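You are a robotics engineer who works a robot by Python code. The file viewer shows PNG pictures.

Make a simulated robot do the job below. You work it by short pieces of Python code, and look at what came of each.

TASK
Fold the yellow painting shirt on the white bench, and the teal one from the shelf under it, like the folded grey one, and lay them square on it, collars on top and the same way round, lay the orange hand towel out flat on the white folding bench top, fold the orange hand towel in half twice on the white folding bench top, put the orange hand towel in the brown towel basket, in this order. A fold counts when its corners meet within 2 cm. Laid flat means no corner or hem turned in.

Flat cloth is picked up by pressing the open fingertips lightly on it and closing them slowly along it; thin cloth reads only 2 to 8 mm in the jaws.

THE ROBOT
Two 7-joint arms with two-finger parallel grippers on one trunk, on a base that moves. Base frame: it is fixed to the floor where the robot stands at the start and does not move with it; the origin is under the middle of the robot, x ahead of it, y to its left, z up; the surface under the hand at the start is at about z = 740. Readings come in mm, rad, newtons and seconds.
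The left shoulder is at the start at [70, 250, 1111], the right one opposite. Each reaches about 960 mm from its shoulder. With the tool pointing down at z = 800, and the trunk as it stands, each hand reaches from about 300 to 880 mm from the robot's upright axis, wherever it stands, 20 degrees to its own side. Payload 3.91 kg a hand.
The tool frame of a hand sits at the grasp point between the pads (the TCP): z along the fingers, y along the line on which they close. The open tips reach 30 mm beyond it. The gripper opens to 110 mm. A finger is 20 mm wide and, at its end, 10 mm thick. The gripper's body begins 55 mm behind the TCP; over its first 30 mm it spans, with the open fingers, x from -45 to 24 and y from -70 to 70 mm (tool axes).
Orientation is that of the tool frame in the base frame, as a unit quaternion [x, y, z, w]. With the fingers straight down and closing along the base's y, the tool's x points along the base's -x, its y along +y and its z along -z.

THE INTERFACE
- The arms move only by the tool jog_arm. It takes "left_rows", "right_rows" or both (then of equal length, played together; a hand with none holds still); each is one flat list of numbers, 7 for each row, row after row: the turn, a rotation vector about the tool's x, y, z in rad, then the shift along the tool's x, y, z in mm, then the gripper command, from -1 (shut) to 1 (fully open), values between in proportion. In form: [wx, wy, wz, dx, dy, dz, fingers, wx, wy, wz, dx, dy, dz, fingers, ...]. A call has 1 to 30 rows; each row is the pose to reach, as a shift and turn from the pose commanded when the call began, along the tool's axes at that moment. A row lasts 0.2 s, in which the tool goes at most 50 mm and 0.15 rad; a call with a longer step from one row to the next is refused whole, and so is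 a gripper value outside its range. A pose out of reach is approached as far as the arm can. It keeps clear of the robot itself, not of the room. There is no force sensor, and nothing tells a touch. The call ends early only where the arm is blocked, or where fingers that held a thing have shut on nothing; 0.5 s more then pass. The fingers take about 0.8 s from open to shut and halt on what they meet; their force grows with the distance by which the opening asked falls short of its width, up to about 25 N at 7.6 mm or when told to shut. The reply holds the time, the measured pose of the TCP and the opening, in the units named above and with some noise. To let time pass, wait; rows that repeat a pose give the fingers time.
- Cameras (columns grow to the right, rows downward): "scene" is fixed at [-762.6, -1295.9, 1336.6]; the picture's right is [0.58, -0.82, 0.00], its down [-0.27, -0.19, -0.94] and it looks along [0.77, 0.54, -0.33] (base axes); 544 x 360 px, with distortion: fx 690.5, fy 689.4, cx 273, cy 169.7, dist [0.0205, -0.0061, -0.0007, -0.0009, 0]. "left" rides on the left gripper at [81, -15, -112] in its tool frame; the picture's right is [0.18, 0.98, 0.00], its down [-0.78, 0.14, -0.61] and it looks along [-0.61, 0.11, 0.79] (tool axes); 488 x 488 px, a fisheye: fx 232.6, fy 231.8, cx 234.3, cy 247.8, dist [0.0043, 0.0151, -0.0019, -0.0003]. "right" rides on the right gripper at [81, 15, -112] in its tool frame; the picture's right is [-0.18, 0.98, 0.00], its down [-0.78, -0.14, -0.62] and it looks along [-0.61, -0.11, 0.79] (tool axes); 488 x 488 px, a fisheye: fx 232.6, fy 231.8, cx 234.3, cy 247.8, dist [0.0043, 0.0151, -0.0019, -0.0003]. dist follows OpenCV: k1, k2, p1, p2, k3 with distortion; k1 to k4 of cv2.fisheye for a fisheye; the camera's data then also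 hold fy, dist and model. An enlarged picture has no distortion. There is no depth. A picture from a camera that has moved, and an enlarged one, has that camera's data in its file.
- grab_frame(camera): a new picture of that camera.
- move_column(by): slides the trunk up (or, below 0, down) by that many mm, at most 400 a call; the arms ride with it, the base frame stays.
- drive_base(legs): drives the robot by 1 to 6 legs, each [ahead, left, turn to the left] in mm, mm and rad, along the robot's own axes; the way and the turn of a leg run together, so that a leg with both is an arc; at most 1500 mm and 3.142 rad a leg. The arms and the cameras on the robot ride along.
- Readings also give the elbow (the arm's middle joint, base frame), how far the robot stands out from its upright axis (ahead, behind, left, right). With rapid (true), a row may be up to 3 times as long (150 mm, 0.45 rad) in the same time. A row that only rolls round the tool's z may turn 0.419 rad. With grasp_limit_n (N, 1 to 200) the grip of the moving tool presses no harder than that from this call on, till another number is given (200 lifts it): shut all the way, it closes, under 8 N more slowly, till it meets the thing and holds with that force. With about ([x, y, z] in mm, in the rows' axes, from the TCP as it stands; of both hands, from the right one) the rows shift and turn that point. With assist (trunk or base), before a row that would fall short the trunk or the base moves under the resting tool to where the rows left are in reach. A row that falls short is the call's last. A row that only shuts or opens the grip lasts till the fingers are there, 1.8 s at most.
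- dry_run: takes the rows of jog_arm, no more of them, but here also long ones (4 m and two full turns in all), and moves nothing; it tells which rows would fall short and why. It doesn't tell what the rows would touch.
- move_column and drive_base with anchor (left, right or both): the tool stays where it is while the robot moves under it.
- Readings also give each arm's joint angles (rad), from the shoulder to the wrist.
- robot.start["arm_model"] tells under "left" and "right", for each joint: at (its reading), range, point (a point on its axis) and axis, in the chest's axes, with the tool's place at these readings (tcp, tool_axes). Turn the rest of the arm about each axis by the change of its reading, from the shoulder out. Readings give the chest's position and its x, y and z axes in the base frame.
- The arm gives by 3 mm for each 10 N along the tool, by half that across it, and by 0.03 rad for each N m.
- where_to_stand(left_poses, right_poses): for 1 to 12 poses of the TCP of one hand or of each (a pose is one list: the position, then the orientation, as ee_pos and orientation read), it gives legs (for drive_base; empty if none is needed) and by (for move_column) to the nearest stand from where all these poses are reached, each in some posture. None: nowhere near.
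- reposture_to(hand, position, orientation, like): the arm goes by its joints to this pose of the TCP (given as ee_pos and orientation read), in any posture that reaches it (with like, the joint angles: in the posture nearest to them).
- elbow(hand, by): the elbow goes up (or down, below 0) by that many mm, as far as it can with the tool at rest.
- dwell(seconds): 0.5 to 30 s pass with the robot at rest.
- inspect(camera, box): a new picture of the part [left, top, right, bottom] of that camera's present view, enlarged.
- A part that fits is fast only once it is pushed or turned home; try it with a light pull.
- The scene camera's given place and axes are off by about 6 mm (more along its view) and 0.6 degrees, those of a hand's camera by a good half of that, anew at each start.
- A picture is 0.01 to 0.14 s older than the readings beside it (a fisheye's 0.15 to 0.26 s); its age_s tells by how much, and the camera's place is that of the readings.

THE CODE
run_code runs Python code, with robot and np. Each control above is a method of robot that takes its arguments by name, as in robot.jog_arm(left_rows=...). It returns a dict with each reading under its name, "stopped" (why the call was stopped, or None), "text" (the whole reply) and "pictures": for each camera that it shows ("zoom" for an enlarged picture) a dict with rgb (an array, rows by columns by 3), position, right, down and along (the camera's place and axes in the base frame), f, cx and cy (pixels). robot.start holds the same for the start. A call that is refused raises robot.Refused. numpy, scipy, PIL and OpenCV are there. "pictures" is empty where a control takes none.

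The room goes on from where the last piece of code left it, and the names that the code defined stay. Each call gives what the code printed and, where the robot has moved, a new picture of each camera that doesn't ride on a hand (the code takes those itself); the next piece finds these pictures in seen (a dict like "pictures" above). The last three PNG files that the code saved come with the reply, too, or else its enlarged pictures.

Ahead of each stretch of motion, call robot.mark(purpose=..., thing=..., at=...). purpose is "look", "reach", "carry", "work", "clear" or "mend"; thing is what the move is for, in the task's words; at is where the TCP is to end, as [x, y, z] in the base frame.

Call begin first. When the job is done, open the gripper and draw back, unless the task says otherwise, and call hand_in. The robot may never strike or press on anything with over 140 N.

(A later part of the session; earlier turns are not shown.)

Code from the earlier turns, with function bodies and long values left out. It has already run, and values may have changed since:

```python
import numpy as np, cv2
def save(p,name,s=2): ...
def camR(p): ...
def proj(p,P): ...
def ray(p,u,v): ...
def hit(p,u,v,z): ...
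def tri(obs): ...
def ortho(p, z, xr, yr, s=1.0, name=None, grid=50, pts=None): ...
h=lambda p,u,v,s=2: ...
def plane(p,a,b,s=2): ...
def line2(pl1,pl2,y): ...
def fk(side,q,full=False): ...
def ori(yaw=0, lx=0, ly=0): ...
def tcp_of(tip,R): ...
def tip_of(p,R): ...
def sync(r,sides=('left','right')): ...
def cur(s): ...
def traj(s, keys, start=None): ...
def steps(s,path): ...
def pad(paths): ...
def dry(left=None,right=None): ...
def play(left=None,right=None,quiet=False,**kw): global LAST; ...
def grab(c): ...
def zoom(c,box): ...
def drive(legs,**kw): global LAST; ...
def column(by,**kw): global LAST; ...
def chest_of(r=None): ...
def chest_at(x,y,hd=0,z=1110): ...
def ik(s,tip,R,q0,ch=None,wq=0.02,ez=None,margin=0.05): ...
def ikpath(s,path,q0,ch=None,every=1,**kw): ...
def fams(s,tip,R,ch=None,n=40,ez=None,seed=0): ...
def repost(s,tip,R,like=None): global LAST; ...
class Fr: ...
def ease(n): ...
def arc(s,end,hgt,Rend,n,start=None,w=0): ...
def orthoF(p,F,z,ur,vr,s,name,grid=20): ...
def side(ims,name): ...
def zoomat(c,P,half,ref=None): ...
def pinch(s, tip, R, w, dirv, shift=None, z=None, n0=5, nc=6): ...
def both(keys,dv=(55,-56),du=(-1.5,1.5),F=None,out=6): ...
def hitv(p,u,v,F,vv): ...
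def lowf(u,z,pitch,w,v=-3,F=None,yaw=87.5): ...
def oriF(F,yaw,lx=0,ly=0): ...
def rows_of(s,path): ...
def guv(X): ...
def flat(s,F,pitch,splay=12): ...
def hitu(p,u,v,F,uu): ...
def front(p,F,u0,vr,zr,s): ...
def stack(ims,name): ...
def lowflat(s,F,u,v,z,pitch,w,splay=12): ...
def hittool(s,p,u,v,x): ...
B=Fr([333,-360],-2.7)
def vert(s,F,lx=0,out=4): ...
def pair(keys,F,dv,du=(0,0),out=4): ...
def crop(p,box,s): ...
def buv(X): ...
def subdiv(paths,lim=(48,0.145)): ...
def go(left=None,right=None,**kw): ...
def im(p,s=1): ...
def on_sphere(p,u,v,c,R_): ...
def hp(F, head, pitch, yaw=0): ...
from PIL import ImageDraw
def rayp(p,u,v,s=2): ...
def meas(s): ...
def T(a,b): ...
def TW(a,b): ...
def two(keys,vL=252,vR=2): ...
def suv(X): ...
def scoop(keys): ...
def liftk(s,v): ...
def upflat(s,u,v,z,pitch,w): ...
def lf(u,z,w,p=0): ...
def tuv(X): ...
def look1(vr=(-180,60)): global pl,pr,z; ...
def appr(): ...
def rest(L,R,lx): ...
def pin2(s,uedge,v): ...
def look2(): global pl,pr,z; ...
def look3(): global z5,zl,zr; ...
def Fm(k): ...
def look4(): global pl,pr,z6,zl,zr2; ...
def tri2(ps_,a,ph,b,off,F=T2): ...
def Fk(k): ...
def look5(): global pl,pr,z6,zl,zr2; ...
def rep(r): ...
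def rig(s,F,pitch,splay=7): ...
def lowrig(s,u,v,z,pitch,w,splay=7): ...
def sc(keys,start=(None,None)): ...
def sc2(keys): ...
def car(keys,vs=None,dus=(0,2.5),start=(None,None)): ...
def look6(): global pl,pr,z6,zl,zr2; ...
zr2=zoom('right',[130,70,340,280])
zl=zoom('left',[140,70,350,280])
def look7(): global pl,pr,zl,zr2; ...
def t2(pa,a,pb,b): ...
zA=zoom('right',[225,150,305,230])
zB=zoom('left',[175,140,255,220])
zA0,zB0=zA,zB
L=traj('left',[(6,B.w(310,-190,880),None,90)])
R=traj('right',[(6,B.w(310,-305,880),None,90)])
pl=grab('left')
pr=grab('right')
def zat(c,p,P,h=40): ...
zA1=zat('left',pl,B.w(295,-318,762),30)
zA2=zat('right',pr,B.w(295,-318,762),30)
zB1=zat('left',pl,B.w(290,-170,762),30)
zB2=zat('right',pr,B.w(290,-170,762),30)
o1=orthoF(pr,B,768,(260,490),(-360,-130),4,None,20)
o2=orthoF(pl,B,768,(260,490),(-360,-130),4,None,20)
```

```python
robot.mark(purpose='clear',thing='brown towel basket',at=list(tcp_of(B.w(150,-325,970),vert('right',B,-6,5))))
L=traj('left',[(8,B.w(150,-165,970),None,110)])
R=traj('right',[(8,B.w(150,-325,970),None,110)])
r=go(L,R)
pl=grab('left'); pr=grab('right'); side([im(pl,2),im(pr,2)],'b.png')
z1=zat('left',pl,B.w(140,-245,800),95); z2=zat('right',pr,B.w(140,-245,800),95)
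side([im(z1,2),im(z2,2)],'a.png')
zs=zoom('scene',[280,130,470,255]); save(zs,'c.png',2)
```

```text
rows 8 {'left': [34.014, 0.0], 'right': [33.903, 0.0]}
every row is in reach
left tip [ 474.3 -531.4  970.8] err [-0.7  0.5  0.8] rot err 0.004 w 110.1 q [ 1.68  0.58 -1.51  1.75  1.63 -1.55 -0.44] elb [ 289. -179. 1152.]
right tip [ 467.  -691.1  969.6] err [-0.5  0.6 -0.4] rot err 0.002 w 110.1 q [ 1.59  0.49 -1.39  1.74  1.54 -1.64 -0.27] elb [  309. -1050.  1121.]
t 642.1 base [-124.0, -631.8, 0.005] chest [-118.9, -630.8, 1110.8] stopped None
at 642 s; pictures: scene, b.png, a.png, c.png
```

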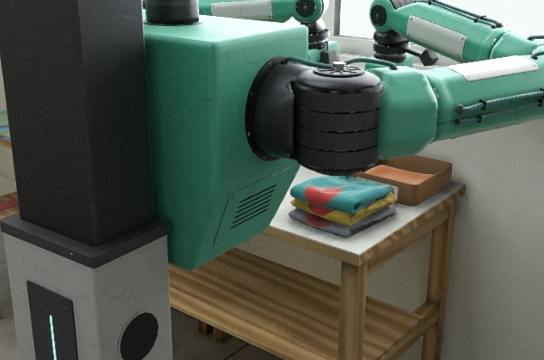

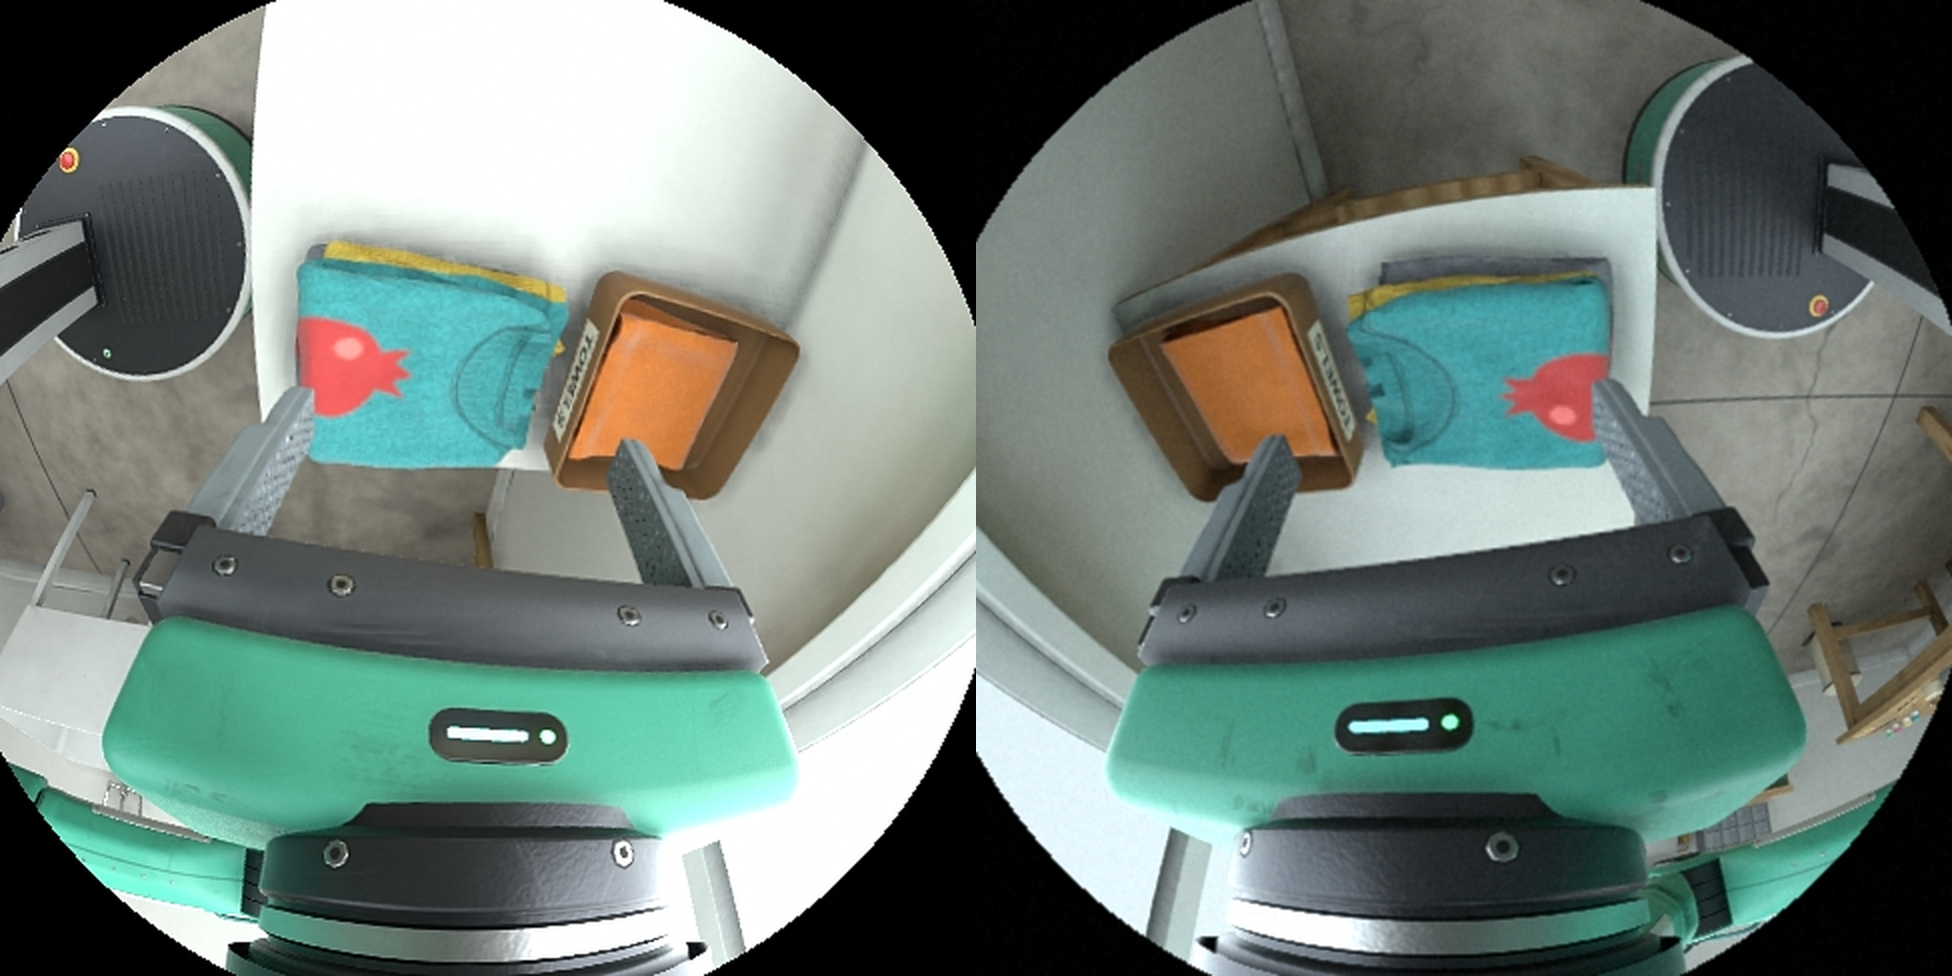

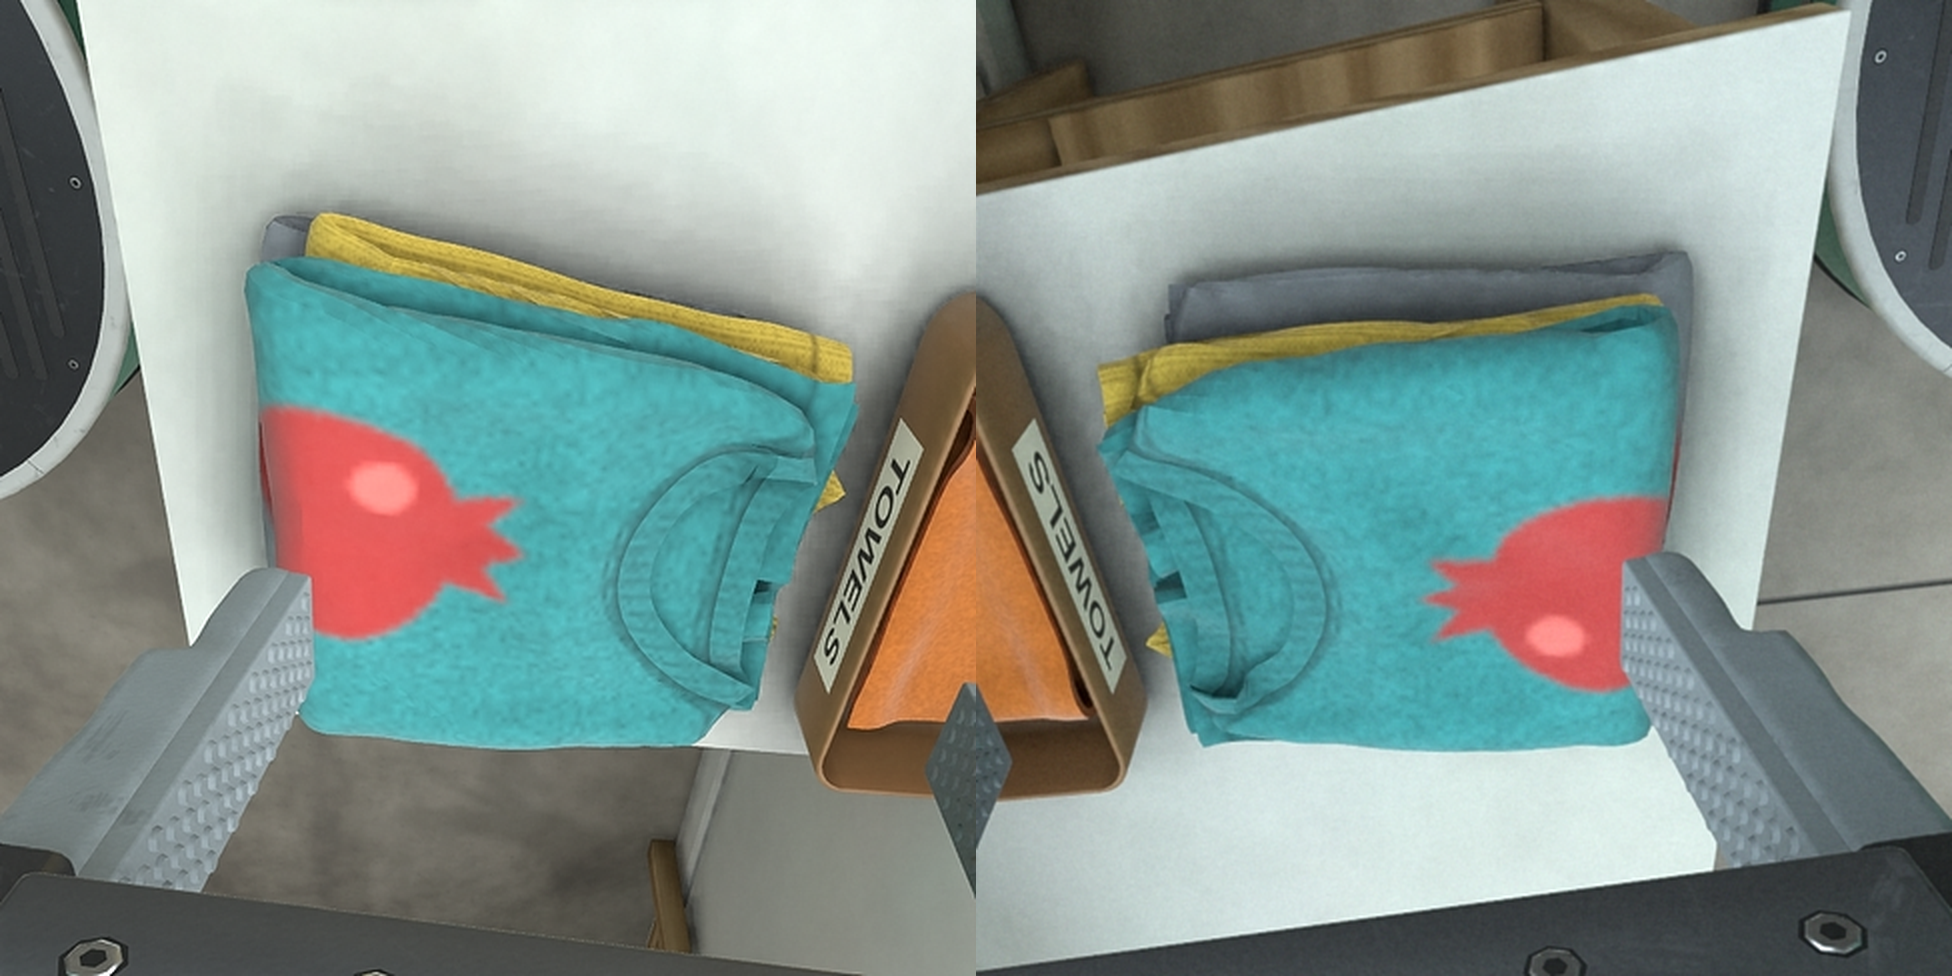

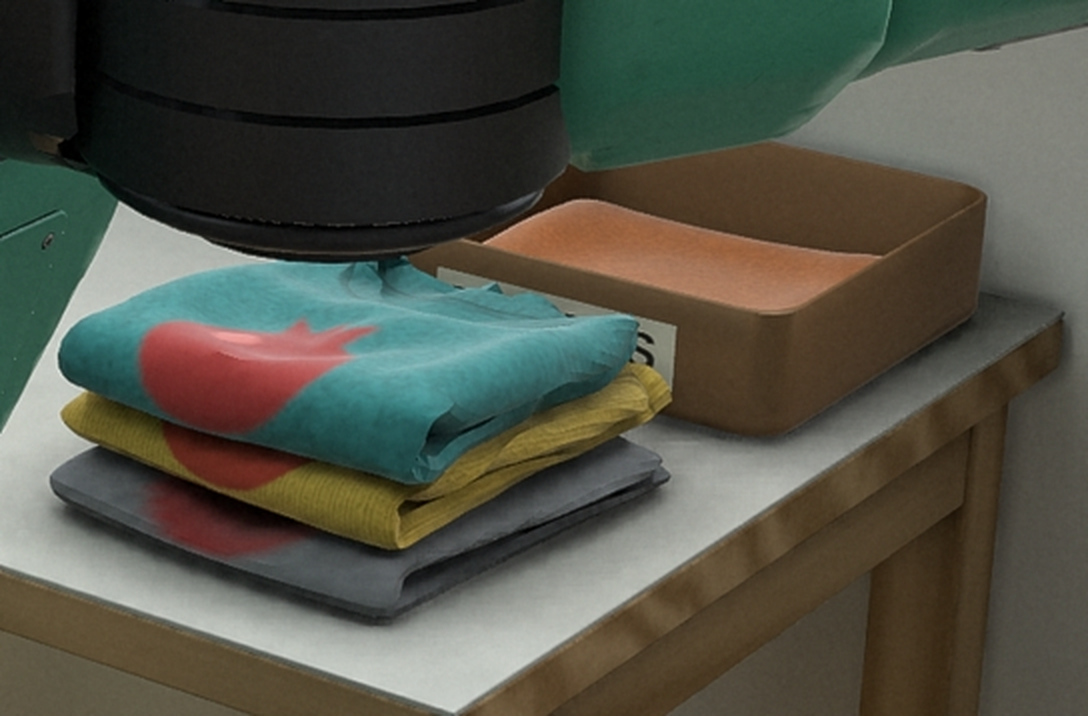

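```python
zC1=zat('left',pl,B.w(295,-318,762),25); zC2=zat('right',pr,B.w(295,-318,762),25)
I1,I2=im(zC1,2),im(zC2,2)
for I,z in ((I1,zC1),(I2,zC2)):
    u,v=np.ravel(proj(z,np.array(B.w(296.3,-324.5,771.4))))*2
    D=ImageDraw.Draw(I); D.ellipse([u-8,v-8,u+8,v+8],outline=(0,255,0))
side([I1,I2],'a.png')
```

```text
at 642 s; pictures: a.png
```

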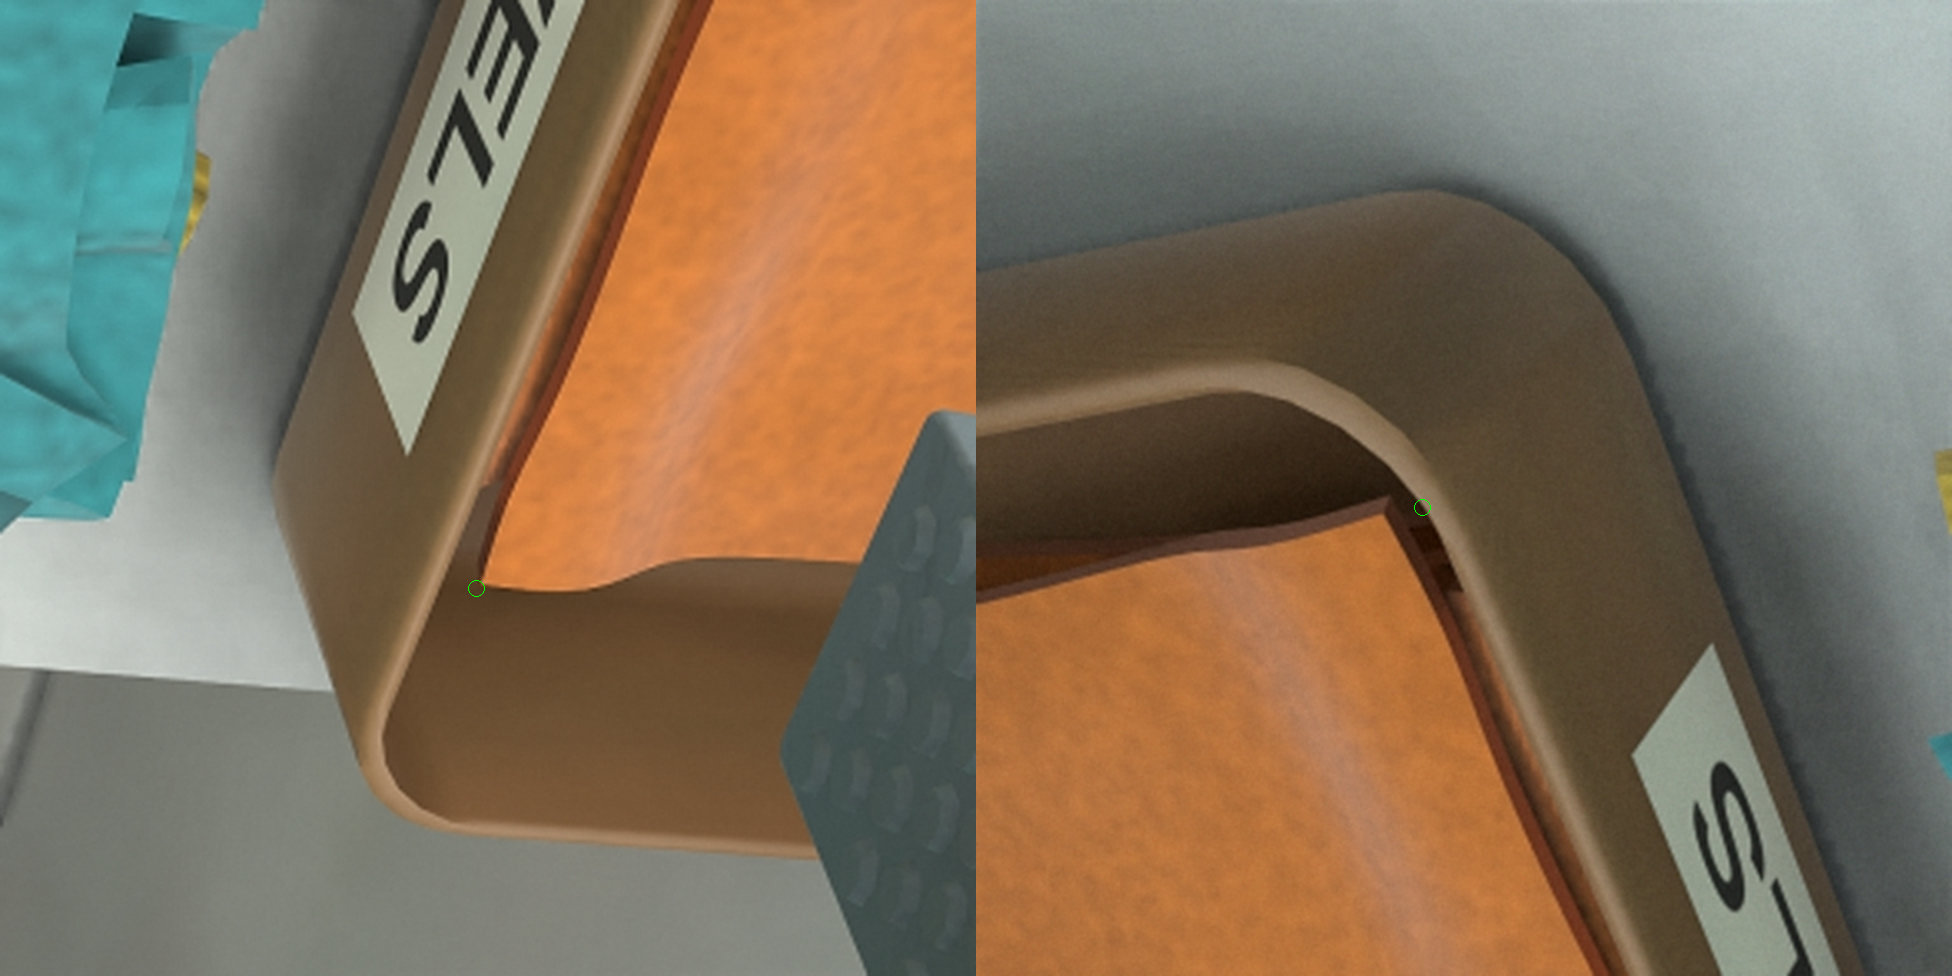

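Request:
hand_in()

```text
Handed in.
```

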